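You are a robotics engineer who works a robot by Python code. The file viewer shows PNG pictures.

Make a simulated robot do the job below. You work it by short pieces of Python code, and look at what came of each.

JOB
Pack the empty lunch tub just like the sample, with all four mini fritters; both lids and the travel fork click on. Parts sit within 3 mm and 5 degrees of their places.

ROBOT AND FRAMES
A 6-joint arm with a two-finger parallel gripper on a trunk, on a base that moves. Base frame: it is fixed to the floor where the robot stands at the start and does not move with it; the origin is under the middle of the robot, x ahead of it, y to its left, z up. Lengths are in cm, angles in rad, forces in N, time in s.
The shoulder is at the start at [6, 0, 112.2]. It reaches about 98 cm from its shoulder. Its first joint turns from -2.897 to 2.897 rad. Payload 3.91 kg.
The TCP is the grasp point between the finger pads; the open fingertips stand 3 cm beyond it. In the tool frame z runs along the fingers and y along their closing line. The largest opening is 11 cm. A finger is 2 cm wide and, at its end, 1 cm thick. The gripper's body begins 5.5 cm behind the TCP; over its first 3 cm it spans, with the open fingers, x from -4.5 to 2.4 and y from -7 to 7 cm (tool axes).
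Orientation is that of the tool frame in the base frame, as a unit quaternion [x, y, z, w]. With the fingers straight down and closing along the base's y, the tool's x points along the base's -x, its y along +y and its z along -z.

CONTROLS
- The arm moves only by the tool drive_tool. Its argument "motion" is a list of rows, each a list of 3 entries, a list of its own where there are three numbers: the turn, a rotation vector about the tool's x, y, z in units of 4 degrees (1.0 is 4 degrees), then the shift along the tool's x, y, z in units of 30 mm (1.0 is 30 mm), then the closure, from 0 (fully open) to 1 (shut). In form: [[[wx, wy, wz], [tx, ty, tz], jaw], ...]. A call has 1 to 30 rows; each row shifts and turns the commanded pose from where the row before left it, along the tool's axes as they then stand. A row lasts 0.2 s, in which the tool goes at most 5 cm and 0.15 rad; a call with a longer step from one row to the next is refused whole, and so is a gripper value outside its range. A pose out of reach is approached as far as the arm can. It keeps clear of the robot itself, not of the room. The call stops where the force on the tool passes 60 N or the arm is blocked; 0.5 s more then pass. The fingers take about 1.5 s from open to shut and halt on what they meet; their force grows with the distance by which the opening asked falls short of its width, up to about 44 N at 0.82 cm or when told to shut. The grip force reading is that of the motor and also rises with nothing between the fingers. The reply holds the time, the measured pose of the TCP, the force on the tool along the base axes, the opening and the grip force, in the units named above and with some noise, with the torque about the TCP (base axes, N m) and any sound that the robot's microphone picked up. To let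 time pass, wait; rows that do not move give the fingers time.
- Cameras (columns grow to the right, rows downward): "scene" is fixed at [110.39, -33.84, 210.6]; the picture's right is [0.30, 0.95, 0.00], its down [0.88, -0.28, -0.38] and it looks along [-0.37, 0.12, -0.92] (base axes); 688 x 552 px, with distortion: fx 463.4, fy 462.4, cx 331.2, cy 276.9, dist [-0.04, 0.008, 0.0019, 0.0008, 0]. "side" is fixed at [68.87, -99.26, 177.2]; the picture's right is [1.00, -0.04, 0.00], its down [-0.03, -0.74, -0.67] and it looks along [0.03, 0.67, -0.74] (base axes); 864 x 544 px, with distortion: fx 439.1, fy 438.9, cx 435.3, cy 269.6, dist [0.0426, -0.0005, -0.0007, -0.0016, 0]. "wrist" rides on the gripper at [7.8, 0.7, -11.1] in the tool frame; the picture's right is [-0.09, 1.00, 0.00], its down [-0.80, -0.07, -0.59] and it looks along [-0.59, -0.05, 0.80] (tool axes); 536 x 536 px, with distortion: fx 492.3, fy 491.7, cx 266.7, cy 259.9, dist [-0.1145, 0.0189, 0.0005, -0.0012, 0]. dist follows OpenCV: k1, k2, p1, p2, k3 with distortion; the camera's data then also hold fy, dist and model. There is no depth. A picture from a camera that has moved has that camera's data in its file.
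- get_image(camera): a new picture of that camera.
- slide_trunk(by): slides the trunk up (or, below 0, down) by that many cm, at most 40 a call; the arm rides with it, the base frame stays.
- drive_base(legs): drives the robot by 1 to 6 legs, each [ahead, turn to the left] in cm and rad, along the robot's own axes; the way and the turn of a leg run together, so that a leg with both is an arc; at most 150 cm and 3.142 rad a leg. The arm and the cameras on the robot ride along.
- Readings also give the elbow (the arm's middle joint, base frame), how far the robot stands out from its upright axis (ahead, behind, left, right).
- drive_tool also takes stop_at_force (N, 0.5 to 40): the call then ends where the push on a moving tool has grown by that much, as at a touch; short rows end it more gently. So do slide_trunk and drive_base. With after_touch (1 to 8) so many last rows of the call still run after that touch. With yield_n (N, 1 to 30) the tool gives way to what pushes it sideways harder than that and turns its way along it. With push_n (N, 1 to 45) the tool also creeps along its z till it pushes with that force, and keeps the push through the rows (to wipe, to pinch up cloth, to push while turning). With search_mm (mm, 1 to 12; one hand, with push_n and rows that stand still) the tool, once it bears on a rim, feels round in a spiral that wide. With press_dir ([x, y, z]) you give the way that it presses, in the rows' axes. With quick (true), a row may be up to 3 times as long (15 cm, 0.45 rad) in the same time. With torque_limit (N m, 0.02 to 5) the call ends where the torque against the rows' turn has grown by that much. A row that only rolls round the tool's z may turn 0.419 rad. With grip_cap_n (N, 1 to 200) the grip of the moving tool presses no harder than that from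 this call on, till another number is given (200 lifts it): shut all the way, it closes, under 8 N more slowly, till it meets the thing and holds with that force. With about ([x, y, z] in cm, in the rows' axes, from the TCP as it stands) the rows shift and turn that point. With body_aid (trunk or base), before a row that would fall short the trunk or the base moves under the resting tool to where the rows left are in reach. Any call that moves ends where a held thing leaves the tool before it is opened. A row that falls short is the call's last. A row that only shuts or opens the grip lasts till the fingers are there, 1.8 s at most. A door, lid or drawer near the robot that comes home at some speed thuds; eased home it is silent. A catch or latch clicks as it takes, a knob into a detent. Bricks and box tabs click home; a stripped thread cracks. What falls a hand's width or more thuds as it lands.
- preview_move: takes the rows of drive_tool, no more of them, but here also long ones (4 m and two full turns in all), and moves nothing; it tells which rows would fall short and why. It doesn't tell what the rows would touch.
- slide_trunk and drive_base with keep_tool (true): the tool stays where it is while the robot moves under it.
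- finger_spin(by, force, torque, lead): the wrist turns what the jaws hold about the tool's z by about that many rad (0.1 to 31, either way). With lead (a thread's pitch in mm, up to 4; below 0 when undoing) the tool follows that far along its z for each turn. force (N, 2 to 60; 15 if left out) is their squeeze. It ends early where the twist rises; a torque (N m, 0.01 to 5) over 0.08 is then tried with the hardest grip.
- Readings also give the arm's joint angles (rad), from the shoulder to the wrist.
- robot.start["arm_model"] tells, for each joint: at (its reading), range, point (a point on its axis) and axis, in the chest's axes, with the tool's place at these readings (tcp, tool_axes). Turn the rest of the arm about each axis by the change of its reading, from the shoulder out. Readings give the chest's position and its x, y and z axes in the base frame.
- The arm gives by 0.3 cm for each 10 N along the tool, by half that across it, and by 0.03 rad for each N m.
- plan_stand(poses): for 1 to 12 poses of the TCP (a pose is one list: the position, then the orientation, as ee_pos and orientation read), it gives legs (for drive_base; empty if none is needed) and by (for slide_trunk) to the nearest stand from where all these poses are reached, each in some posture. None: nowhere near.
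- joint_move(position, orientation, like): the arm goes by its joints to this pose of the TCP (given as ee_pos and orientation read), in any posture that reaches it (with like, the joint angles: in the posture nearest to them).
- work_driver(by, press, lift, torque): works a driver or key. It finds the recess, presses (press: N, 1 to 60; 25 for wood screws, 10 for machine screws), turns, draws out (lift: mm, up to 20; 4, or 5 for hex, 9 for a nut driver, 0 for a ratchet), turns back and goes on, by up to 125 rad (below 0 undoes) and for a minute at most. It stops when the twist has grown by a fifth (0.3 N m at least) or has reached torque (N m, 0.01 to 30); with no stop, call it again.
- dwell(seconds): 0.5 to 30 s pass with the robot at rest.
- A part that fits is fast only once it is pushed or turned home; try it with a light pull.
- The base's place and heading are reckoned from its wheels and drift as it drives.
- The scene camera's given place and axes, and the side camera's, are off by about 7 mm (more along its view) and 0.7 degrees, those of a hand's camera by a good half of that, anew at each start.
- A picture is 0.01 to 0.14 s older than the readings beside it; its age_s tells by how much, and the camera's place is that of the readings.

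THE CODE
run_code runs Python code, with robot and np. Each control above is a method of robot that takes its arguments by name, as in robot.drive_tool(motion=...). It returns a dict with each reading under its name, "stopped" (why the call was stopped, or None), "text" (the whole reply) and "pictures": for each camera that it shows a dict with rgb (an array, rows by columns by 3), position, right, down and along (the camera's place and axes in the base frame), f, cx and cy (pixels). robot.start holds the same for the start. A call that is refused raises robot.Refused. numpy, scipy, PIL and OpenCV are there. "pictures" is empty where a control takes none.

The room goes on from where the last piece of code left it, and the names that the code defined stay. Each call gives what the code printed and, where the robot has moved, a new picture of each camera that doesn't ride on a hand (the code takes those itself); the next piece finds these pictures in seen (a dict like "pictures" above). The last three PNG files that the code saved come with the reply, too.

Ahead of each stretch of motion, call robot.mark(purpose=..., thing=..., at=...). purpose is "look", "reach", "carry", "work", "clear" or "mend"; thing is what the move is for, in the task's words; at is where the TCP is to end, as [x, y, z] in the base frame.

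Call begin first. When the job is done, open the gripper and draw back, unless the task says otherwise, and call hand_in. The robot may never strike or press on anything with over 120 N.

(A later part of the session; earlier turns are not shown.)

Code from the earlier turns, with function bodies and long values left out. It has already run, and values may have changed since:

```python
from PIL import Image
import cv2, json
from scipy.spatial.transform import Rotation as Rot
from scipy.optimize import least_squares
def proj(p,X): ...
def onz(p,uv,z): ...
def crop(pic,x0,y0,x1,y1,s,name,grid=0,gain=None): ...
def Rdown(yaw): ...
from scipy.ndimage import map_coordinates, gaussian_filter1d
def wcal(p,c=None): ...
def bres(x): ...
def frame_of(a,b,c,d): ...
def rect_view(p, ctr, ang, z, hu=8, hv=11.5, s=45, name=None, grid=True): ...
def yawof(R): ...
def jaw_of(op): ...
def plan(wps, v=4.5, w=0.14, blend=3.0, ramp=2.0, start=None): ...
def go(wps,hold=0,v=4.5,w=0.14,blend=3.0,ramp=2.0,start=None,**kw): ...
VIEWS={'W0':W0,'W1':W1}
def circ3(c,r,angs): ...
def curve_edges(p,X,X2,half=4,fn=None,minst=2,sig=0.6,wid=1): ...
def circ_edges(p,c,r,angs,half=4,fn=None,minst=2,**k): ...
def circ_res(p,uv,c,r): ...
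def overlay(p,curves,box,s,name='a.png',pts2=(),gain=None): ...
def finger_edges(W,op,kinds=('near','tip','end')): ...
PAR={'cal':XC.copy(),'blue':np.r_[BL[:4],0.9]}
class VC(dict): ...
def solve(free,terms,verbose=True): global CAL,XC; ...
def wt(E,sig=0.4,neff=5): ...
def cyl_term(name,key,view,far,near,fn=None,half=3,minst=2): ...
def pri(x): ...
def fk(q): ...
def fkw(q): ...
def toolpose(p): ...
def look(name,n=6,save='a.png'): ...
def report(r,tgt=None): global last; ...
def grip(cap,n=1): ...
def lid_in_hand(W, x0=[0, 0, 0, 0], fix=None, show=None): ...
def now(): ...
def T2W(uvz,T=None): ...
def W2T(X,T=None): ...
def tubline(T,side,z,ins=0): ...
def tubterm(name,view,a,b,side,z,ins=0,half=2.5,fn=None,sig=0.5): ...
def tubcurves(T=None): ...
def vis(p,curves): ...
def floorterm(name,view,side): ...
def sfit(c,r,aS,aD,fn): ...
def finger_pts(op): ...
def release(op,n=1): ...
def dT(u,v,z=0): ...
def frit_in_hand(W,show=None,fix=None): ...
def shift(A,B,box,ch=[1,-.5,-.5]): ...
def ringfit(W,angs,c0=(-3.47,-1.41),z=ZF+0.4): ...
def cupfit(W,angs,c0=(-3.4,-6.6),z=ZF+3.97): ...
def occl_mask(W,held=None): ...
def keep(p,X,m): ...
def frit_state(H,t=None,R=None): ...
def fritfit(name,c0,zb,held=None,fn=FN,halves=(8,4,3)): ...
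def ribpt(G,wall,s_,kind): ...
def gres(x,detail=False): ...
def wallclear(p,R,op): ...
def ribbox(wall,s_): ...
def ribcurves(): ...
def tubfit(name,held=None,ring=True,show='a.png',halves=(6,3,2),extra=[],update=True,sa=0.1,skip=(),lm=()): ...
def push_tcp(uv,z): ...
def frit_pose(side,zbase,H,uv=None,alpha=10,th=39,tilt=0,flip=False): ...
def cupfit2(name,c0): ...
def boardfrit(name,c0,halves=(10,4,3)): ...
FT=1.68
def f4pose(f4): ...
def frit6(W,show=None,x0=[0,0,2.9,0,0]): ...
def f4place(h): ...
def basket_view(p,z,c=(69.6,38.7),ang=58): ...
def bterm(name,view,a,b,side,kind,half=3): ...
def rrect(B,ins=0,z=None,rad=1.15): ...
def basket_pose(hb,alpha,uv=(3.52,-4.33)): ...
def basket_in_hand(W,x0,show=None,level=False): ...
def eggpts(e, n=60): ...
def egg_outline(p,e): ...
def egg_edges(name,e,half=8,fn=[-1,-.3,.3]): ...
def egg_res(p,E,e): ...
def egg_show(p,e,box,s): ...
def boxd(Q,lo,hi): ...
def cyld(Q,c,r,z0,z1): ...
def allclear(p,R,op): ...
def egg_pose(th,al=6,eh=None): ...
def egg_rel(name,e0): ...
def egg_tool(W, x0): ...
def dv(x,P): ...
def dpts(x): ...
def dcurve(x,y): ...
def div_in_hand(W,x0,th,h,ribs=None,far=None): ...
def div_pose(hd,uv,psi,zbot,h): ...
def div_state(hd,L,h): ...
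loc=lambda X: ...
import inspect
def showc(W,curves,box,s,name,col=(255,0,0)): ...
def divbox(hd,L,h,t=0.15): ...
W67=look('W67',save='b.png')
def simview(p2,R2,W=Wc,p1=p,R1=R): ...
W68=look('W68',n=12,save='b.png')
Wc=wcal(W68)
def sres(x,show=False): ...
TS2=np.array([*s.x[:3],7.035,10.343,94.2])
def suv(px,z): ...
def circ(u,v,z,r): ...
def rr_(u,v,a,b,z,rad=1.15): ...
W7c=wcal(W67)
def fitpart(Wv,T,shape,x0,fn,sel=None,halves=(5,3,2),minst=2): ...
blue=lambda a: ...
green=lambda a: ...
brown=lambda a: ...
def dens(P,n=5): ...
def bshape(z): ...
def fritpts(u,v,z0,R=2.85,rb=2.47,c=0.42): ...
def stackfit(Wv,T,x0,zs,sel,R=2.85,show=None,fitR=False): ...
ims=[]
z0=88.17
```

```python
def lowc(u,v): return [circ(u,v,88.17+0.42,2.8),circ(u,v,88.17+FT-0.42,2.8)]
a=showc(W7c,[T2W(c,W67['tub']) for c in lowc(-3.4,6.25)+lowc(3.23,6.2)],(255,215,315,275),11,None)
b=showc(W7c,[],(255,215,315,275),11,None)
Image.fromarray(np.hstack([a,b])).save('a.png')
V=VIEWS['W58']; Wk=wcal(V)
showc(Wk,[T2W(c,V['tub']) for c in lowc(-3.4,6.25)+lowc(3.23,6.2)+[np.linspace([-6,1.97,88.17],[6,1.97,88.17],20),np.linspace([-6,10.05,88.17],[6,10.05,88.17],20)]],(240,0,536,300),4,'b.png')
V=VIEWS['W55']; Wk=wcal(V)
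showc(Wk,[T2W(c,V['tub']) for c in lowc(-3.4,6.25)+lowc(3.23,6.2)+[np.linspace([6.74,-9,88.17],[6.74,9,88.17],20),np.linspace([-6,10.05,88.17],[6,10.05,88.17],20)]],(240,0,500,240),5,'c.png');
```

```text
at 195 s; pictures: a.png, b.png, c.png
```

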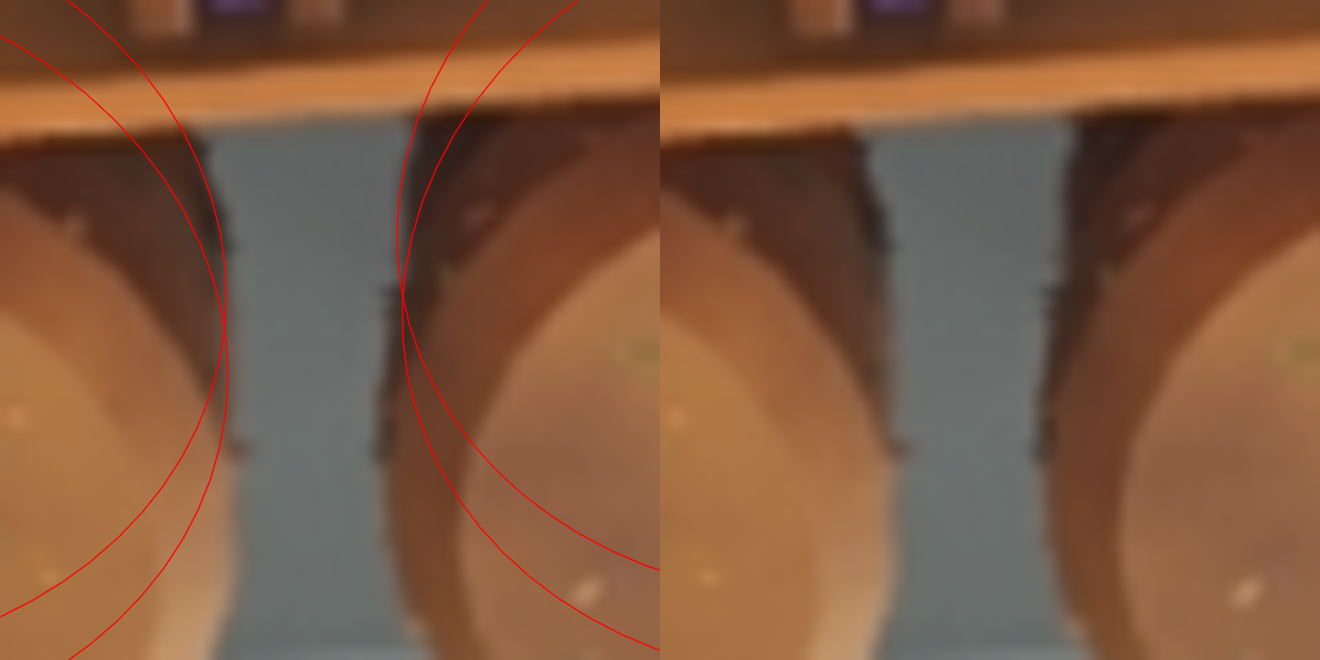

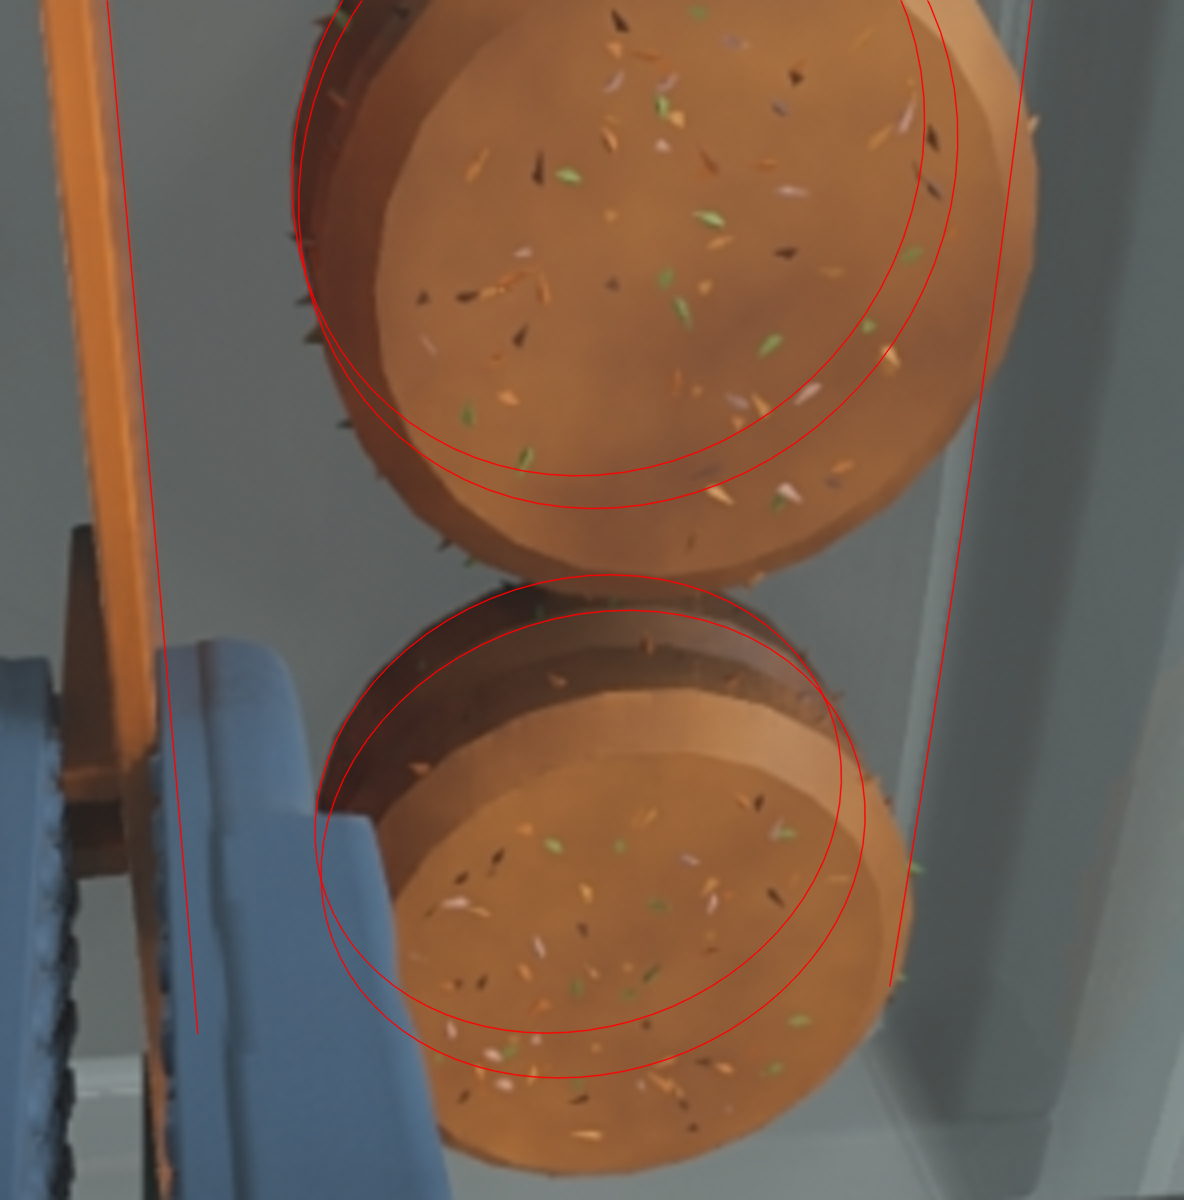

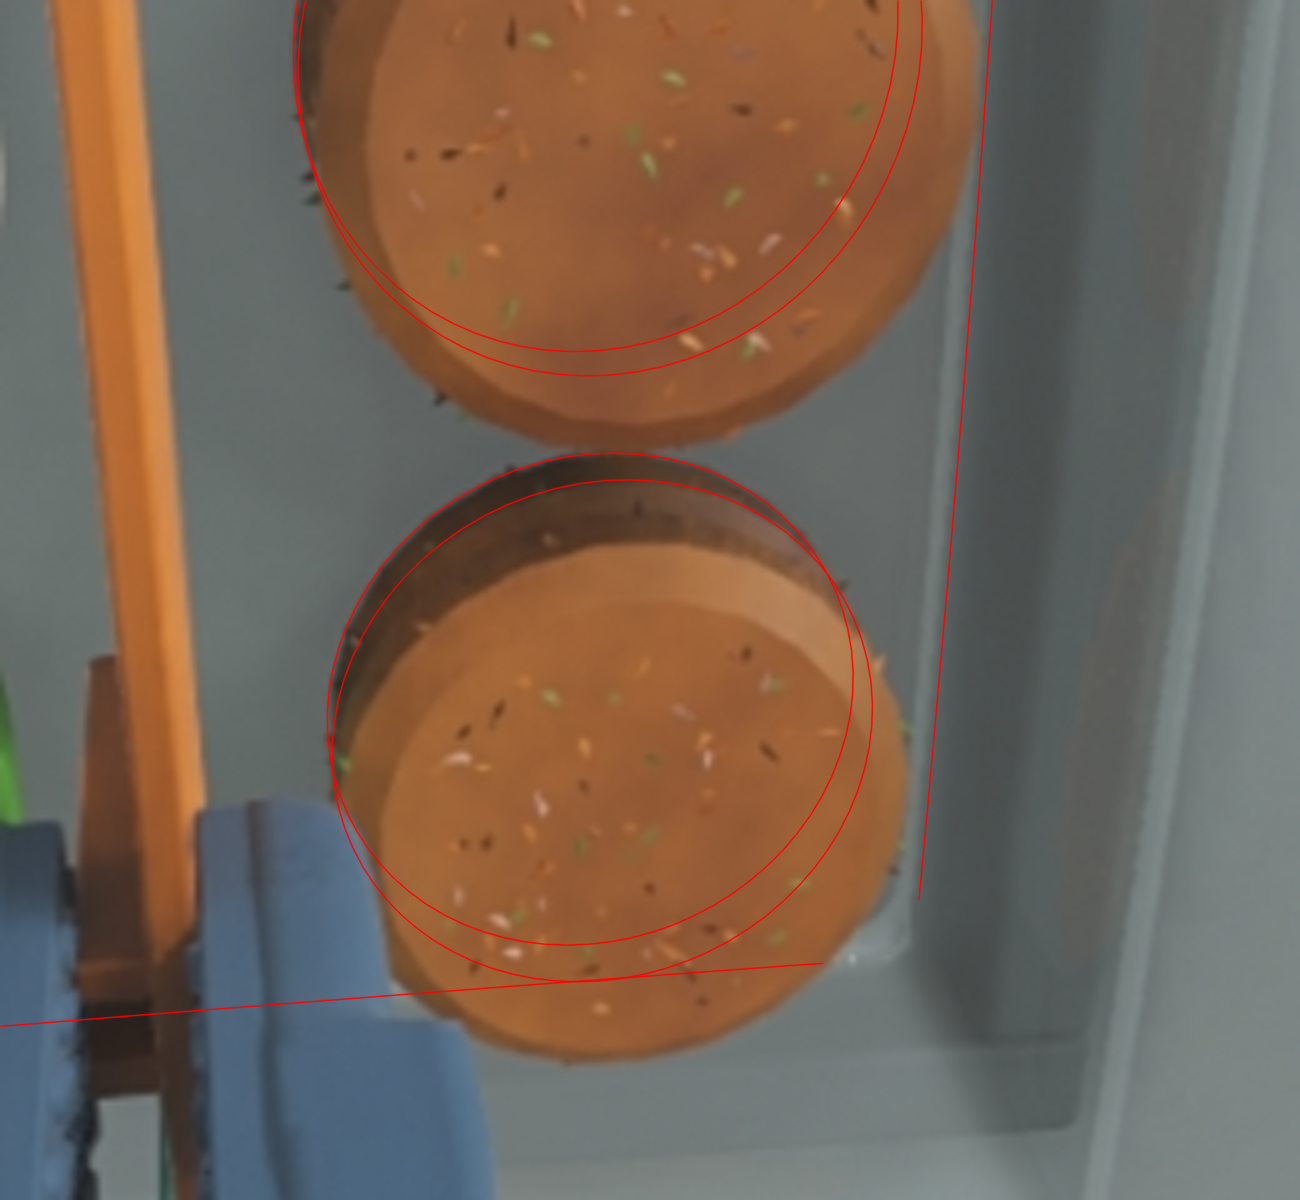

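```python
tealf=lambda a:(a[...,1]+a[...,2])/2-a[...,0]
def line_edges(Wk,img,P,Pout,half=3,minst=2,sel=None,sig=2.5):
    q=proj(Wk,P); qo=proj(Wk,Pout); tq=np.gradient(q,axis=0); tq/=np.linalg.norm(tq,axis=1)[:,None]; nq=np.c_[-tq[:,1],tq[:,0]]
    nq*=np.sign(((qo-q)*nq).sum(1))[:,None]; ss=np.arange(-half-1,half+1.01,0.125); E=[];I=[]
    Hh,Ww=img.shape
    for i in range(len(q)):
        if not(half+1<q[i,0]<Ww-half-2 and half+1<q[i,1]<Hh-half-2): continue
        if sel is not None and not sel(q[i]): continue
        pr=np.mean([map_coordinates(img,[q[i,1]+ss*nq[i,1]+o*tq[i,1],q[i,0]+ss*nq[i,0]+o*tq[i,0]],order=1) for o in(-1,0,1)],0)
        g=-gaussian_filter1d(pr,2*sig,order=1)*8; j=8+np.argmax(g[8:-8])
        if g[j]>minst and 8<j<len(ss)-9: E.append(q[i]+ss[j]*nq[i]); I.append(i)
    return np.array(E).reshape(-1,2),np.array(I,int),nq
def lidside(side,a,b,z,n=40):
    t=np.linspace(-1,1,n)
    if side[1]=='u': return np.c_[np.full(n,a if side[0]=='+' else -a),t*(b-0.5),np.full(n,z)]
    return np.c_[t*(a-0.5),np.full(n,b if side[0]=='+' else -b),np.full(n,z)]
img=tealf(np.asarray(Wc['rgb'],float))
sel68=lambda q:q[1]<300 and not(q[0]>415 and 146<q[1]<240) and not(q[0]<128 and 172<q[1]<255)
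specs=[('+u','bot'),('+v','top'),('-v','top')]
Es_=[line_edges(Wc,img,T2W(lidside(s_,7.39,10.72,94.56 if k=='top' else 93.52),TS2),T2W(lidside(s_,8,11.3,94.56 if k=='top' else 93.52),TS2),2,2,sel68) for s_,k in specs]
for zt in (94.45,94.6):
    def rs(x):
        T=np.array([*x[:3],0,0,0]); o=[]
        for (s_,k),(E,I,nq) in zip(specs,Es_):
            o.append(((proj(Wc,T2W(lidside(s_,7.39,x[3],zt if k=='top' else 93.52),T))[I]-E)*nq[I]).sum(1))
        return np.concatenate(o)
    s=least_squares(rs,[*TS2[:3],10.72],loss='soft_l1',f_scale=0.3); T3=np.array([*s.x[:3],7.035,10.343,94.2])
    print(zt,np.round(s.x,3),[len(e[1]) for e in Es_],np.round(s.fun.std(),2))
    for z0 in(88.1,88.2):
      print('  ',z0,stackfit(W68,T3,(3.25,6.15),(z0,z0+FT),lambda q:not(-4<q[1]-(164-(q[0]-200)*0.21)<17) and not(q[1]>224 and q[0]>182),R=2.8),
       stackfit(W68,T3,(-3.25,6.15),(z0,z0+FT),lambda q:not(-3<q[1]-(267-(q[0]-174)*0.18)<25) and not(q[1]<243 and q[0]<220),R=2.8))
    print('   cup',fitpart(W68,T3,lambda x:circ(x[0],x[1],91.9,2.57),[-3.5,-6.7],blue,lambda q:q[1]>265 or (q[0]>395 and q[1]>245)),'basket',fitpart(W68,T3,bshape(91.75),[3.5,-4.2,0],green,lambda q:q[1]>175 or (q[0]>388 and q[1]>150)))
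    print('   ',[np.round(W2T(onz(Wc,q,z),T3).ravel()[:2],2).tolist() for q,z in [((230,136),88.2),((239.5,134.3),88.2),((232.3,174.5),93.68),((271,316),93.68),((266.5,313),93.08),((276,312),93.08)]])
cs=[T2W(np.linspace(a_,b_,20),T3) for a_,b_ in [([-6,10.05,88.17],[6,10.05,88.17]),([-6,-10.05,88.17],[6,-10.05,88.17]),([-6,10.05,94.2],[6,10.05,94.2]),([-6,-10.05,94.2],[6,-10.05,94.2])]]
showc(Wc,cs+[T2W(c,T3) for c in lowc(3.21,6.1)+lowc(-3.21,6.1)],(100,90,450,330),4,'a.png');
```

```text
94.45 [101.823 -22.846 -95.188  10.759] [36, 12, 18] 0.08
   88.1 (array([3.23, 6.12, 2.8 ]), 61, 0.04) (array([-3.21,  6.13,  2.8 ]), 51, 0.22)
   88.2 (array([3.27, 6.09, 2.8 ]), 61, 0.02) (array([-3.13,  6.11,  2.8 ]), 51, 0.01)
   cup (array([-3.58, -6.74]), 38, 0.01) basket (array([ 3.54, -4.34, -0.4 ]), 88, 0.26)
    [[6.74, 2.12], [6.72, 1.41], [6.3, 1.76], [-6.26, 1.83], [-6.42, 2.22], [-6.47, 1.46]]
94.6 [101.805 -22.845 -95.188  10.7  ] [36, 12, 18] 0.08
   88.1 (array([3.23, 6.14, 2.8 ]), 61, 0.23) (array([-3.21,  6.15,  2.8 ]), 51, 0.14)
   88.2 (array([3.27, 6.11, 2.8 ]), 61, 0.03) (array([-3.13,  6.13,  2.8 ]), 51, 0.01)
   cup (array([-3.58, -6.73]), 38, 0.02) basket (array([ 3.54, -4.32, -0.4 ]), 88, 0.26)
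    [[6.74, 2.14], [6.72, 1.43], [6.3, 1.78], [-6.26, 1.84], [-6.42, 2.23], [-6.47, 1.47]]
at 195 s; pictures: a.png
```

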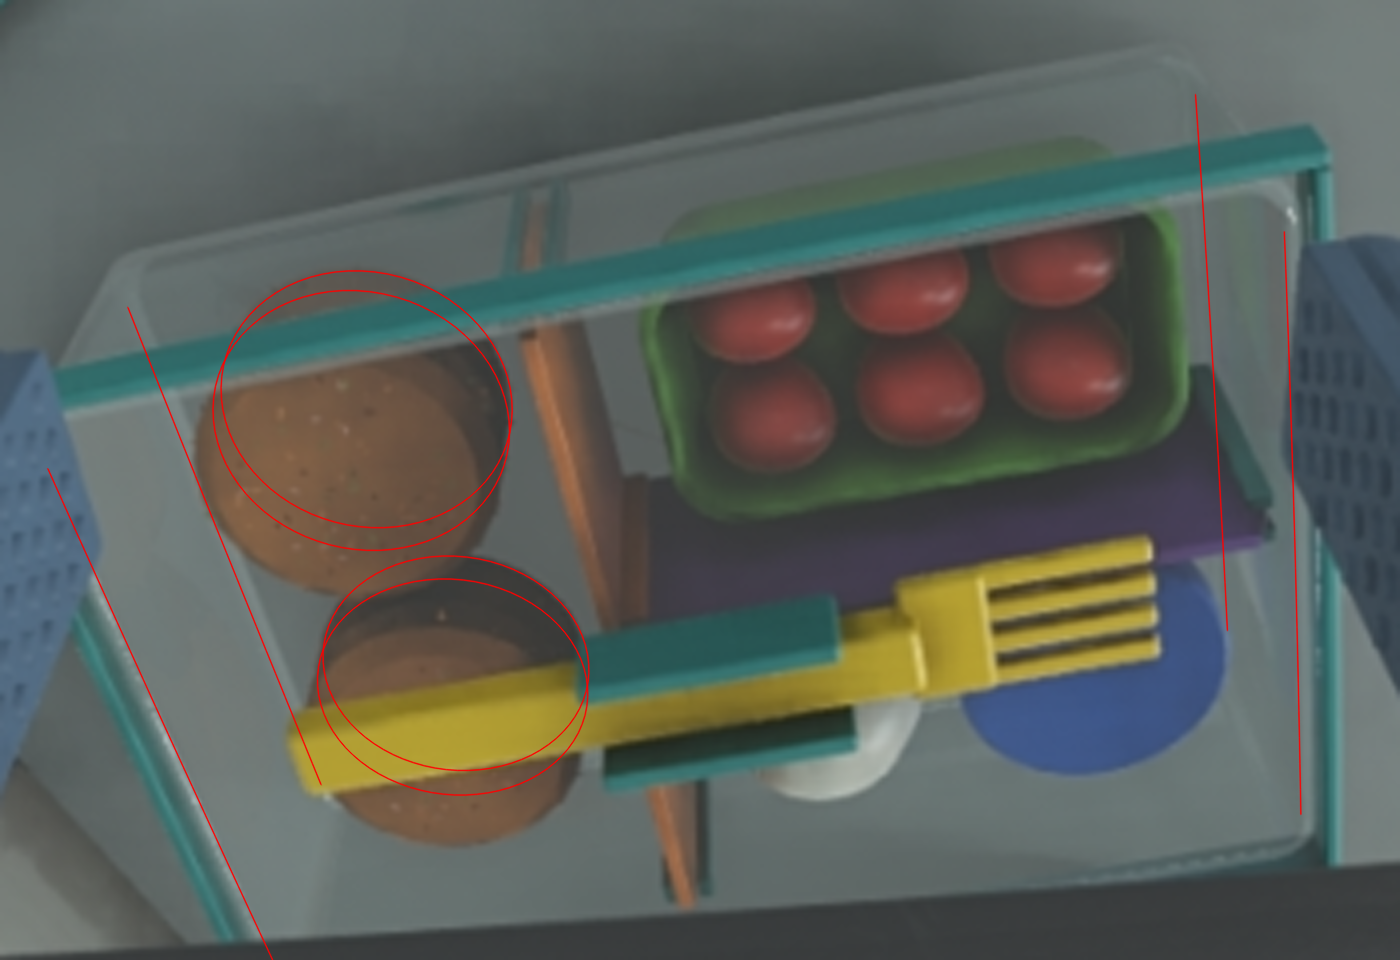

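```python
TS2=T3.copy()
c=onz(Wc,(74.5,111),88.97).ravel(); e1=onz(Wc,(205,8.5),88.97).ravel(); e2=onz(Wc,(5,36.5),88.97).ravel()
d1=(e1-c)/np.linalg.norm(e1-c); d2=(e2-c)/np.linalg.norm(e2-c)
print(c,np.degrees(np.arctan2(-d1[1],-d1[0])),np.degrees(np.arctan2(d2[1],d2[0]))+90)
a_=np.radians(17.7); L1=np.array([np.cos(a_),np.sin(a_),0]); L2=np.array([-np.sin(a_),np.cos(a_),0])
cen=c-10.72*L1-7.4*L2; print(cen)
robot.mark(purpose="reach",thing="tub lid",at=[float(cen[0]),float(cen[1]),92.3])
r=go([(np.array([cen[0]-1.0,cen[1]+0.8,104.0]),Rdown(28),5.5),(np.array([cen[0],cen[1],97.5]),Rdown(17.7),4.0)],hold=1)
W69=look('W69',n=10,save='b.png')
```

```text
[112.89956884 -35.16293846  88.97      ] 16.943635548100296 17.736088544295228
[104.93688241 -45.47186784  88.97      ]
t 197.0 stop: None | p [104.85 -45.67  97.54] yaw 17.45 lean [0.17 0.05] | F [-0.1, -0.2, 0.6] T [-0.04, -0.02, -0.03] open 3.98 grip 0.0
    err [-0.09 -0.2   0.04] [ 0.05 -0.17 -0.25] ee-fk [0.14 0.02 0.04] cam-fk [ 0.09 -0.02 -0.15] [-0.1   0.21  0.02] trunk 6.2
at 197 s; pictures: scene, side, b.png
```

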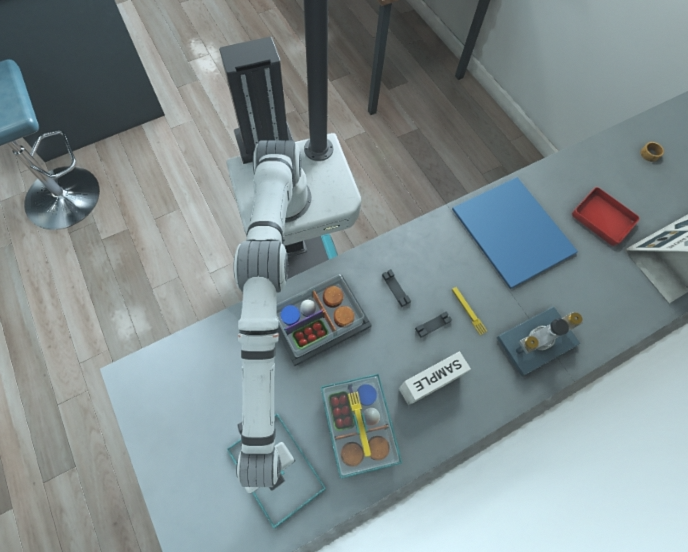

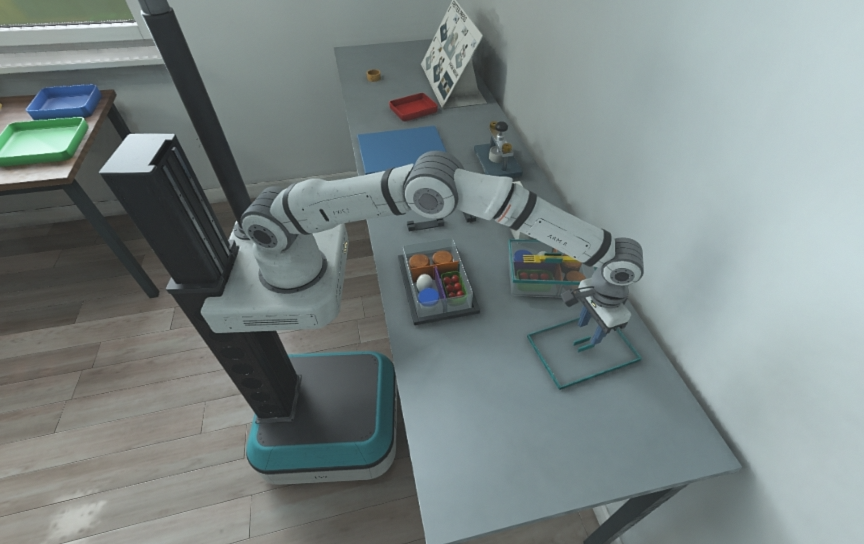

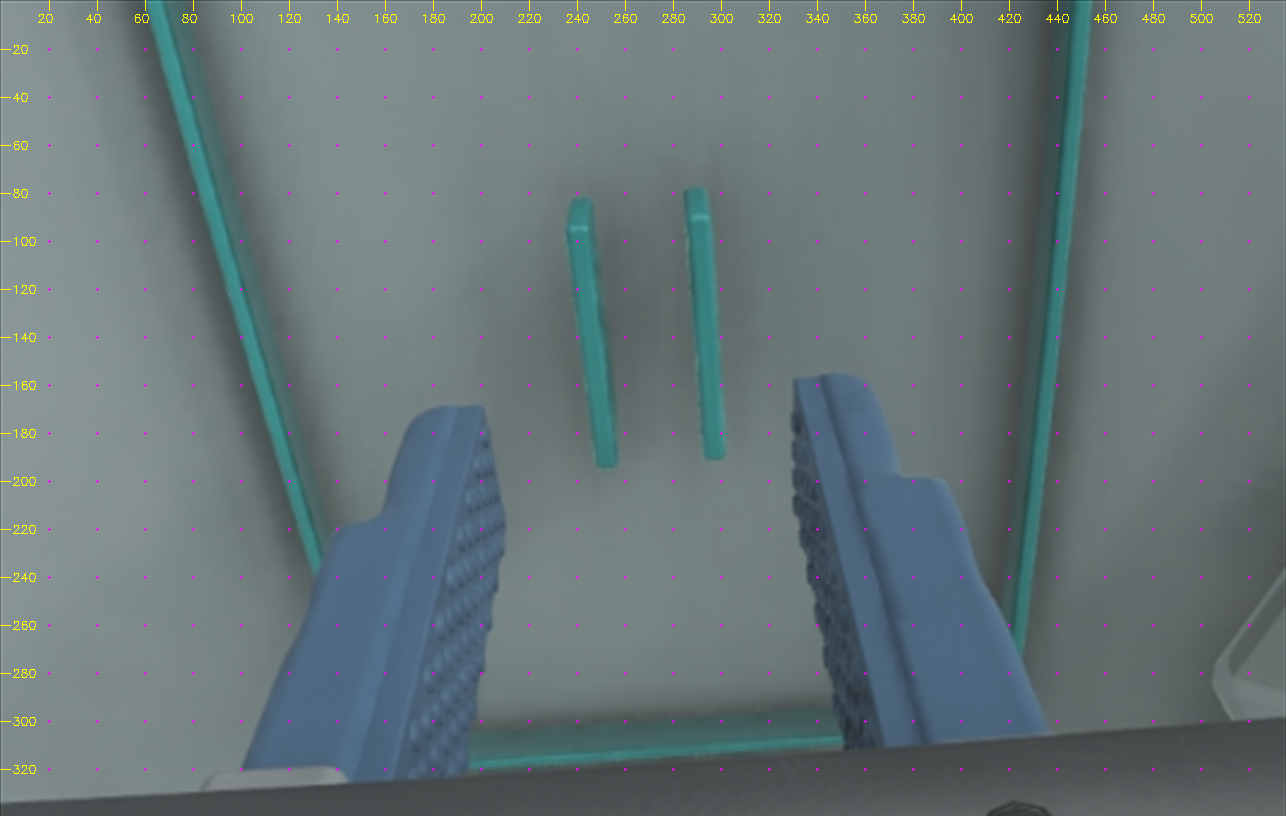

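```python
LD=dict(a=7.39,b=10.72,ro=1.14,rl=2.18,rh=1.5,sk=1.05)
def lidfeat(D):
    F={}
    for s_ in('+u','-u','+v','-v'): F[s_]=(lidside(s_,D['a'],D['b'],0),lidside(s_,D['a']+.5*(s_[1]=='u'),D['b']+.5*(s_[1]=='v'),0))
    t=np.linspace(-1,1,10)
    for sg in(-1,1):
        P=np.c_[np.full(10,sg*D['ro']),t*(D['rl']-0.25),np.full(10,D['rh'])]; F['ro%d'%sg]=(P,P+[sg*.3,0,0])
        P=np.array([[sg*(D['ro']-0.18)+o,D['rl'],D['rh']] for o in(-.04,0,.04)]); F['rf%d'%sg]=(P,P+[0,.3,0])
        P=np.array([[sg*(D['ro']-0.18)+o,-D['rl'],0] for o in(-.04,0,.04)]); F['rn%d'%sg]=(P,P+[0,-.3,0])
    return F
def lid2w(x,P): return np.array(x[:3])+(Rot.from_euler('z',x[3],degrees=True)*Rot.from_rotvec(np.radians([x[4],x[5],0]))).apply(P)
def fingmask(V):
    a=np.asarray(V['rgb'],float); m=((a[...,2]-a[...,1])>9)&((a[...,1]-a[...,0])>5)&(a[...,2]-a[...,0]<75); m[:135]=False
    m=cv2.morphologyEx(m.astype(np.uint8),cv2.MORPH_OPEN,np.ones((3,3))); m=cv2.dilate(m,np.ones((9,9)))>0
    yy,xx=np.mgrid[:536,:536]; m|=yy>331-xx*0.066
    return m
def lidfit(V,x0,D,free=(),sz=0.05,stilt=0.1,halves=(8,3,2),show='a.png',use=None):
    Wk=wcal(V); img=tealf(np.asarray(Wk['rgb'],float)); m=fingmask(Wk); sel=lambda q:not m[int(q[1]),int(q[0])]
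    x=np.r_[x0,[D[k] for k in free]]; DD=lambda y:{**D,**dict(zip(free,y[6:]))}
    for half in halves:
        F=lidfeat(DD(x)); E={k:line_edges(Wk,img,lid2w(x,P),lid2w(x,Q),half,5,sel) for k,(P,Q) in F.items() if (use is None or k in use) and k!='-v'}
        E={k:e for k,e in E.items() if len(e[1])}
        def rs(y,d=False):
            F=lidfeat(DD(y)); o={k:((proj(Wk,lid2w(y,F[k][0]))[I]-e)*nq[I]).sum(1)*(2 if k[:2] in('rf','rn') else 1) for k,(e,I,nq) in E.items()}
            if d: return o
            return np.r_[np.concatenate(list(o.values())),(y[2]-x0[2])/sz*0.3,(y[4:6]-x0[4:6])/stilt*0.3,(y[:2]-x0[:2])*0.1]
        s=least_squares(rs,x,loss='soft_l1',f_scale=0.5); x=s.x
    print('lid',np.round(x,2),{k:(len(v),round(float(np.median(v)),1)) for k,v in rs(x,True).items()})
    if show: showc(Wk,[lid2w(x,P) for k,(P,Q) in lidfeat(DD(x)).items() if k!='-v'],(0,0,536,340),2,show)
    return x[:6],DD(x)
x0=np.array([cen[0],cen[1],88.98,17.7-90,0,0])
LX,_=lidfit(W69,x0,LD,sz=1,stilt=3)
LX2,D2_=lidfit(W69,np.r_[LX[:2],88.98,LX[3],0,0],LD,free=('a','b','ro','rl'),sz=0.002,stilt=0.01)
```

```text
lid [105.13 -45.49  88.8  -72.49   0.01   0.05] {'+u': (20, 0.0), '-u': (24, -0.0), 'ro-1': (10, -0.2), 'rf-1': (3, -0.2), 'rn-1': (3, -0.3), 'ro1': (10, -0.2), 'rf1': (3, -0.2), 'rn1': (3, -0.0)}
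lid [105.05 -45.5   88.98 -72.47  -0.     0.     7.32   6.6    1.14   2.16] {'+u': (27, 0.1), '-u': (32, -0.0), 'ro-1': (10, 0.0), 'rf-1': (3, -0.0), 'rn-1': (3, -0.1), 'ro1': (10, -0.1), 'rf1': (3, -0.0), 'rn1': (3, 0.2)}
at 197 s; pictures: a.png
```

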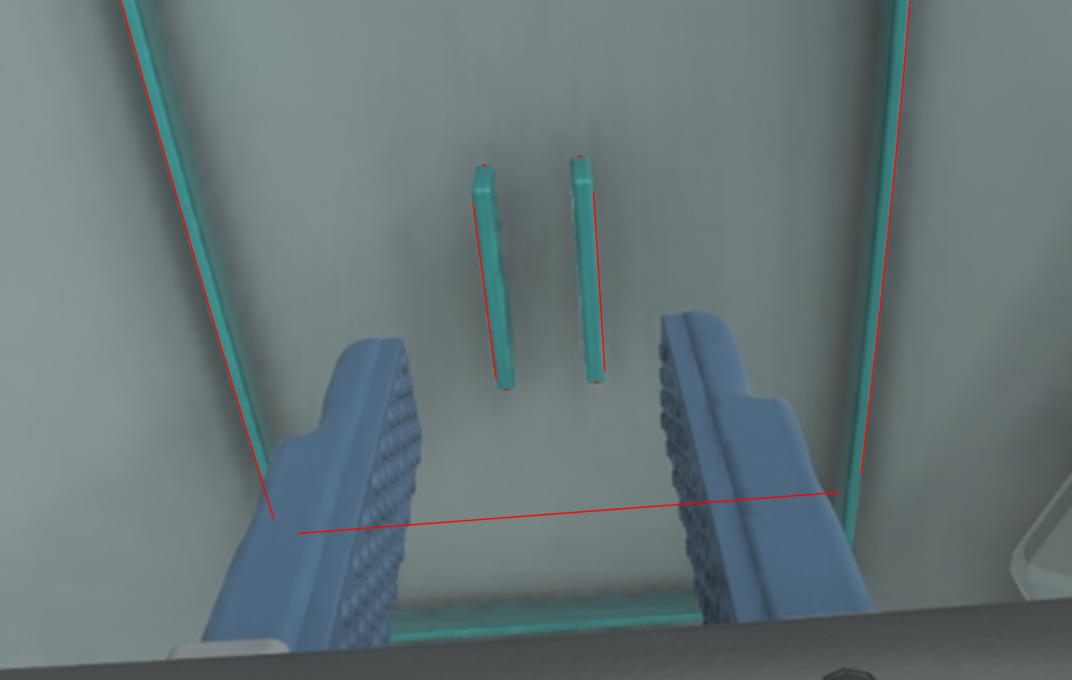

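```python
Wk=wcal(W69); a=np.asarray(Wk['rgb'],float)
print(np.round(np.c_[np.arange(294,322),a[294:322,268:273].mean(1),tealf(a[294:322,268:273].mean(1))],0).astype(int).tolist())
def w2lid(x,P): return (Rot.from_euler('z',x[3],degrees=True)*Rot.from_rotvec(np.radians([x[4],x[5],0]))).inv().apply(np.array(P)-x[:3])
for X_ in(LX,LX2):
    print(np.round(w2lid(X_,onz(Wk,(270,315.3),X_[2])),2),np.round(w2lid(X_,onz(Wk,(270,299),87.93)),2), np.round(w2lid(X_,onz(Wc,(74.5,111),X_[2])),2))
crop(Wk,220,65,320,205,8,'a.png',grid=10)
```

```text
[[294, 95, 105, 104, 10], [295, 92, 101, 100, 9], [296, 86, 95, 94, 8], [297, 83, 92, 91, 8], [298, 80, 89, 88, 8], [299, 76, 88, 87, 11], [300, 69, 86, 85, 16], [301, 68, 89, 88, 20], [302, 66, 89, 88, 23], [303, 67, 91, 90, 24], [304, 67, 93, 92, 26], [305, 67, 95, 94, 28], [306, 67, 97, 96, 29], [307, 68, 99, 98, 31], [308, 69, 101, 100, 32], [309, 68, 102, 102, 34], [310, 65, 103, 102, 37], [311, 63, 108, 107, 45], [312, 63, 118, 116, 54], [313, 60, 121, 119, 59], [314, 61, 117, 114, 55], [315, 68, 110, 108, 41], [316, 68, 91, 90, 22], [317, 73, 84, 83, 10], [318, 72, 78, 78, 6], [319, 68, 72, 72, 4], [320, 69, 73, 74, 4], [321, 71, 75, 76, 4]]
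[[ 0.97 10.65 -0.  ]] [[ 0.93 10.22 -0.87]] [[-7.52 10.61 -0.01]]
[[ 0.97 10.56  0.  ]] [[ 0.94 10.3  -1.05]] [[-7.49 10.59 -0.  ]]
at 197 s; pictures: a.png
```

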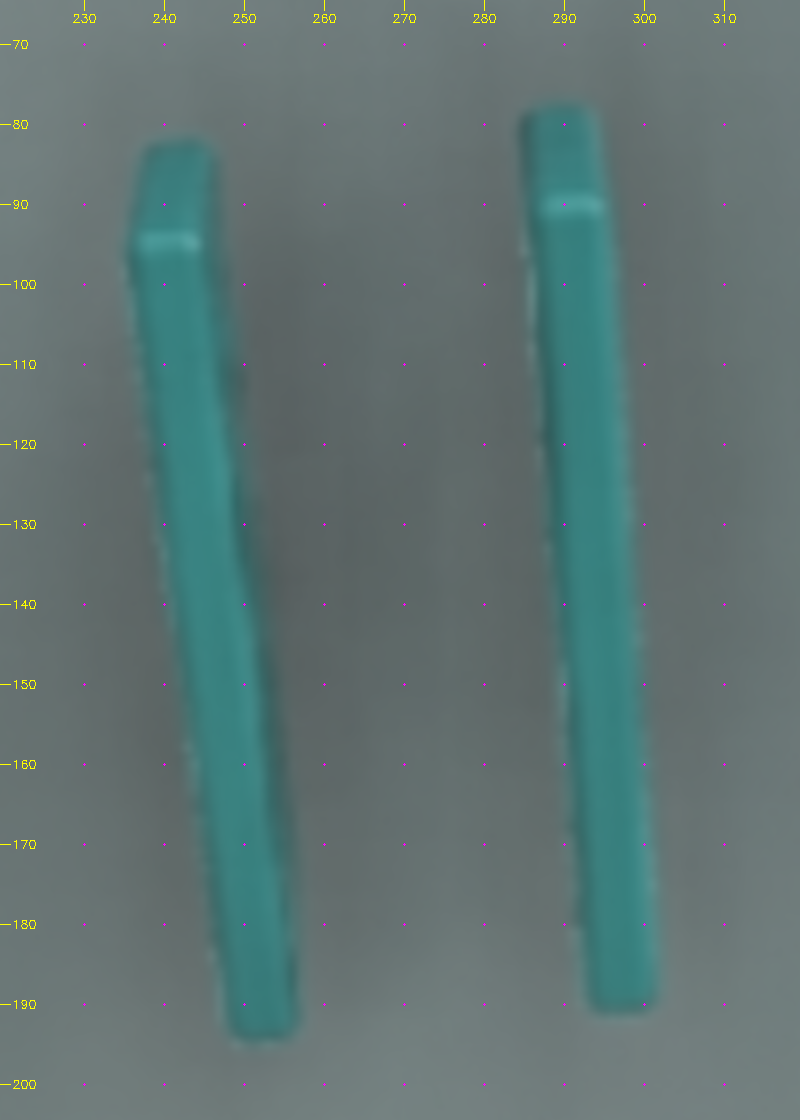

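```python
r=go([(np.array([105.13,-45.47,92.2]),Rdown(17.5),3.4)],hold=1,v=0.5,stop_at_force=3)
W70=look('W70',n=8,save='b.png')
LX,_=lidfit(W70,LX,LD,sz=1,stilt=1)
def lid_tool(x,V):
    p_,R_=V['pose']; Rl=Rot.from_euler('z',x[3],degrees=True)*Rot.from_rotvec(np.radians([x[4],x[5],0]))
    return R_.inv().apply(x[:3]-p_), R_.inv()*Rl
R00=Rdown(90).inv()
lp,lR=lid_tool(LX,W70); print(np.round(lp,2),np.round(np.degrees((R00.inv()*lR).as_rotvec()),2))
```

```text
t 200.0 stop: None | p [105.14 -45.38  92.25] yaw 17.50 lean [0.06 0.08] | F [0.7, -0.3, -0.5] T [0.0, -0.01, -0.03] open 3.39 grip 0.0
    err [0.01 0.09 0.05] [ 0.08 -0.06 -0.  ] ee-fk [ 0.14 -0.13 -0.06] cam-fk [ 0.1  -0.04 -0.05] [-0.08  0.03  0.07] trunk 6.2
lid [105.11 -45.38  88.91 -72.55   0.09   0.18] {'+u': (20, 0.1), '-u': (21, 0.1), 'ro-1': (10, 0.1), 'rf-1': (3, -0.9), 'rn-1': (3, -0.6), 'ro1': (10, 0.1), 'rf1': (3, -0.7), 'rn1': (3, -0.3)}
[0.03 0.   3.34] [ 0.01  0.12 -0.05]
at 200 s; pictures: scene, side, b.png, a.png
```

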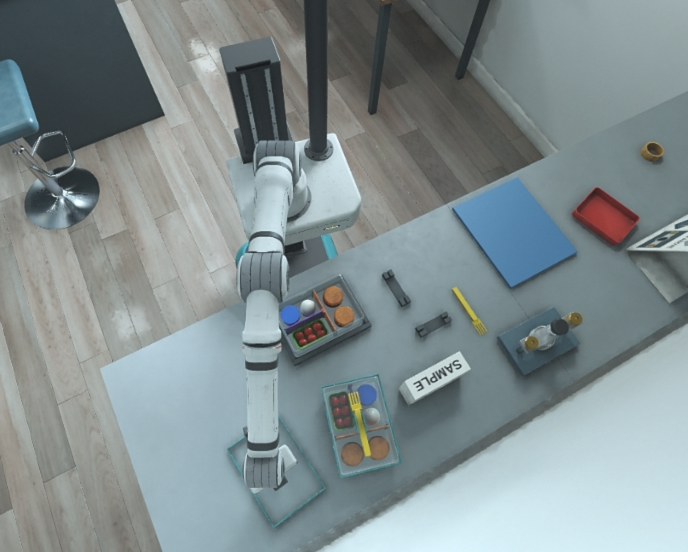

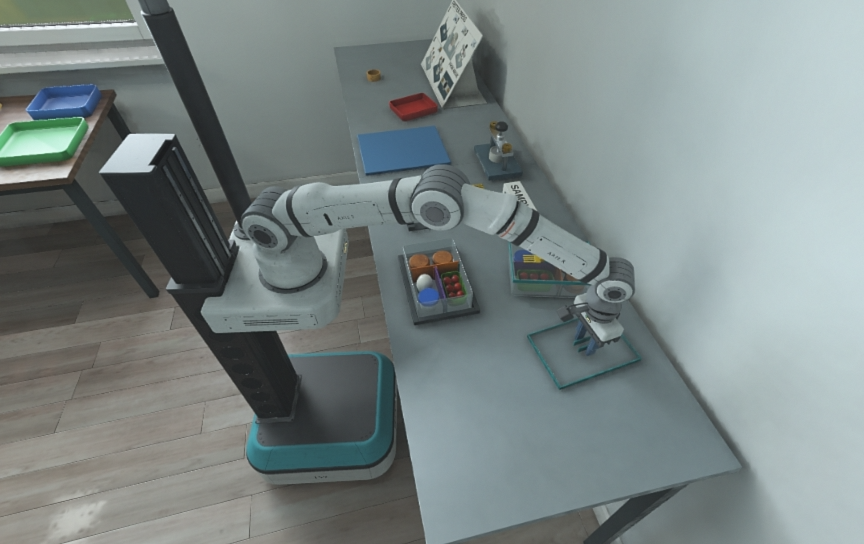

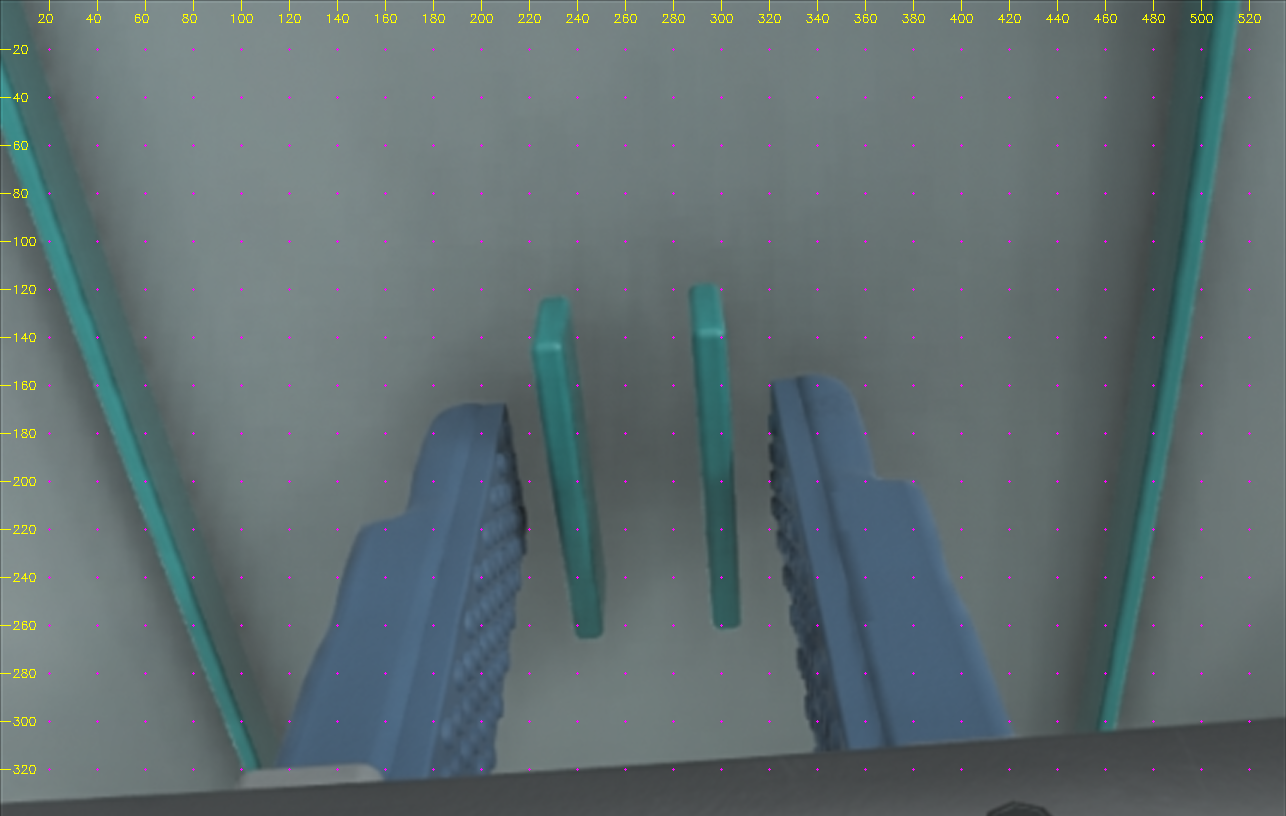

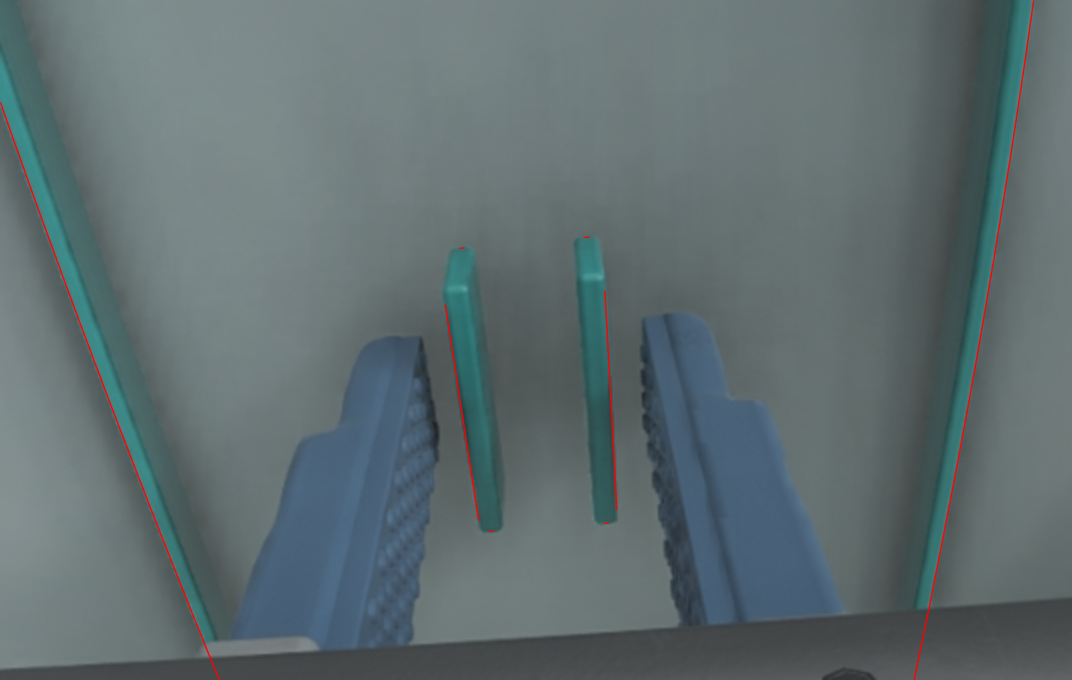

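```python
r=grip(30)
tc_=T2W(np.array([[0,0,97.85]]))[0]
robot.mark(purpose="carry",thing="tub lid",at=list(map(float,tc_)))
if 1.8<r['opening']<2.5 and r['grasp_force']>15:
    p,R=now()
    r=go([(np.array([p[0]-0.8,p[1]-0.2,101.5]),None,None)],hold=1,v=2.5)
W71=look('W71',n=8,save=None)
p,R=now()
LX,_=lidfit(W71,np.r_[p+R.apply(lp),yawof(R)-90,0,0],LD,sz=1,stilt=1)
lp,lR=lid_tool(LX,W71); print(np.round(lp,2),np.round(np.degrees((R00.inv()*lR).as_rotvec()),2))
```

```text
t 201.2 stop: None | p [105.23 -45.41  92.21] yaw 17.50 lean [0.06 0.08] | F [-0.3, 0.5, -1.0] T [-0.01, -0.01, -0.01] open 2.21 grip 28.6
     ee-fk [ 0.09 -0.1  -0.01] cam-fk [-0.05  0.03 -0.03] [0.03 0.08 0.1 ] trunk 6.2
   >> mean force: [-0.17, 0.01, 0.18]
t 202.8 stop: None | p [104.37 -45.67 101.54] yaw 17.40 lean [0.01 0.1 ] | F [1.1, 0.2, -0.5] T [-0.01, -0.02, 0.01] open 2.21 grip 28.5
    err [-0.06 -0.06  0.04] [ 0.02  0.05 -0.1 ] ee-fk [0.07 0.02 0.06] cam-fk [ 0.02  0.11 -0.12] [-0.05  0.05  0.09] trunk 6.2
lid [104.34 -45.68  98.24 -72.61   0.07   0.28] {'+u': (20, 0.1), '-u': (21, 0.1), 'ro-1': (1, -0.4), 'rf-1': (3, -1.0), 'rn-1': (3, -0.8), 'ro1': (2, -0.1), 'rf1': (3, -0.7), 'rn1': (3, -0.3)}
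[ 0.04 -0.01  3.3 ] [ 0.04  0.18 -0.01]
at 203 s; pictures: scene, side, a.png
```

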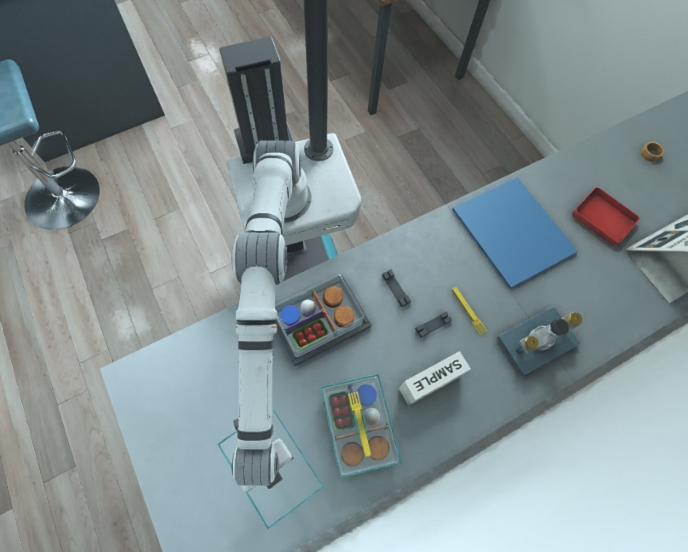

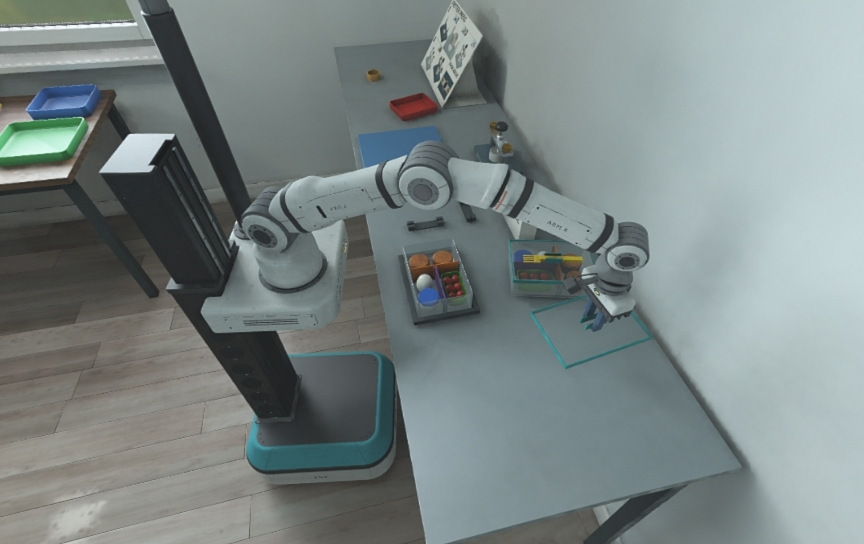

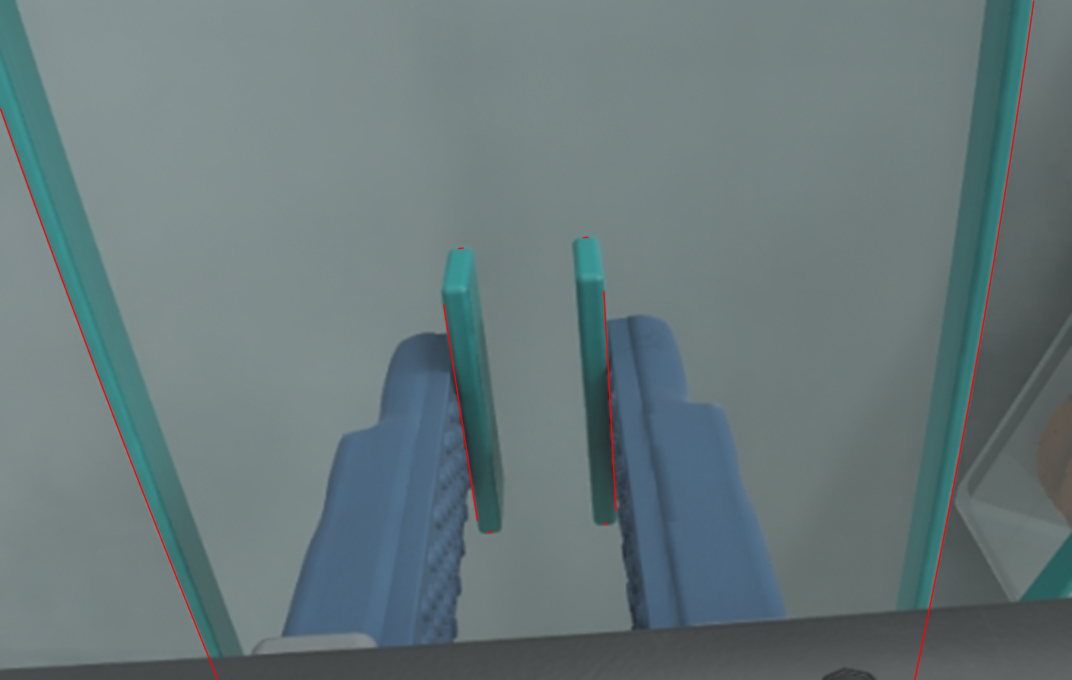

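```python
def lid_pose(uv,ztop,dpsi=0):
    T=PAR['tub']; c=T2W(np.array([[uv[0],uv[1],ztop]]))[0]; Rl=Rot.from_euler('z',T[2]+dpsi,degrees=True)
    Rt=Rl*lR.inv(); return c-Rt.apply(lp),Rt
def lid_state():
    p,R=now(); c=p+R.apply(lp); Rl=R*lR
    return np.round(W2T(c).ravel(),2), np.round(np.degrees((Rot.from_euler('z',-PAR['tub'][2],degrees=True)*Rl).as_rotvec()),2)
lR=R00*Rot.from_rotvec(np.radians([-0.03,0.0,-0.02]))
PAR['tub'][:3]=[71.61,-24.06,10.03]
pt_,Rt_=lid_pose((0,0),95.85); print(pt_,yawof(Rt_))
r=go([(np.array([88,-36,102.5]),Rdown(60),None),(np.array([pt_[0],pt_[1],101.3]),Rt_,None),(pt_,Rt_,None)],hold=1,v=3.5,w=0.12,blend=1.5)
W72=look('W72',n=10,save='b.png')
print(lid_state())
```

```text
[ 71.59178066 -24.02267224  99.15479498] 100.05000000182771
t 206.5 stop: None | p [ 71.59 -24.01  99.02] yaw 99.74 lean [-0.02 -0.35] | F [0.3, -0.3, -0.3] T [0.01, 0.01, 0.01] open 2.21 grip 28.2
    err [-0.01  0.01 -0.13] [-0.38  0.02 -0.31] ee-fk [ 0.04 -0.07  0.04] cam-fk [-0.03 -0.04 -0.05] [-0.11  0.08  0.13] trunk 6.2
(array([-0.01, -0.01, 95.72]), array([-0.37,  0.08, -0.31]))
at 206 s; pictures: scene, side, b.png
```

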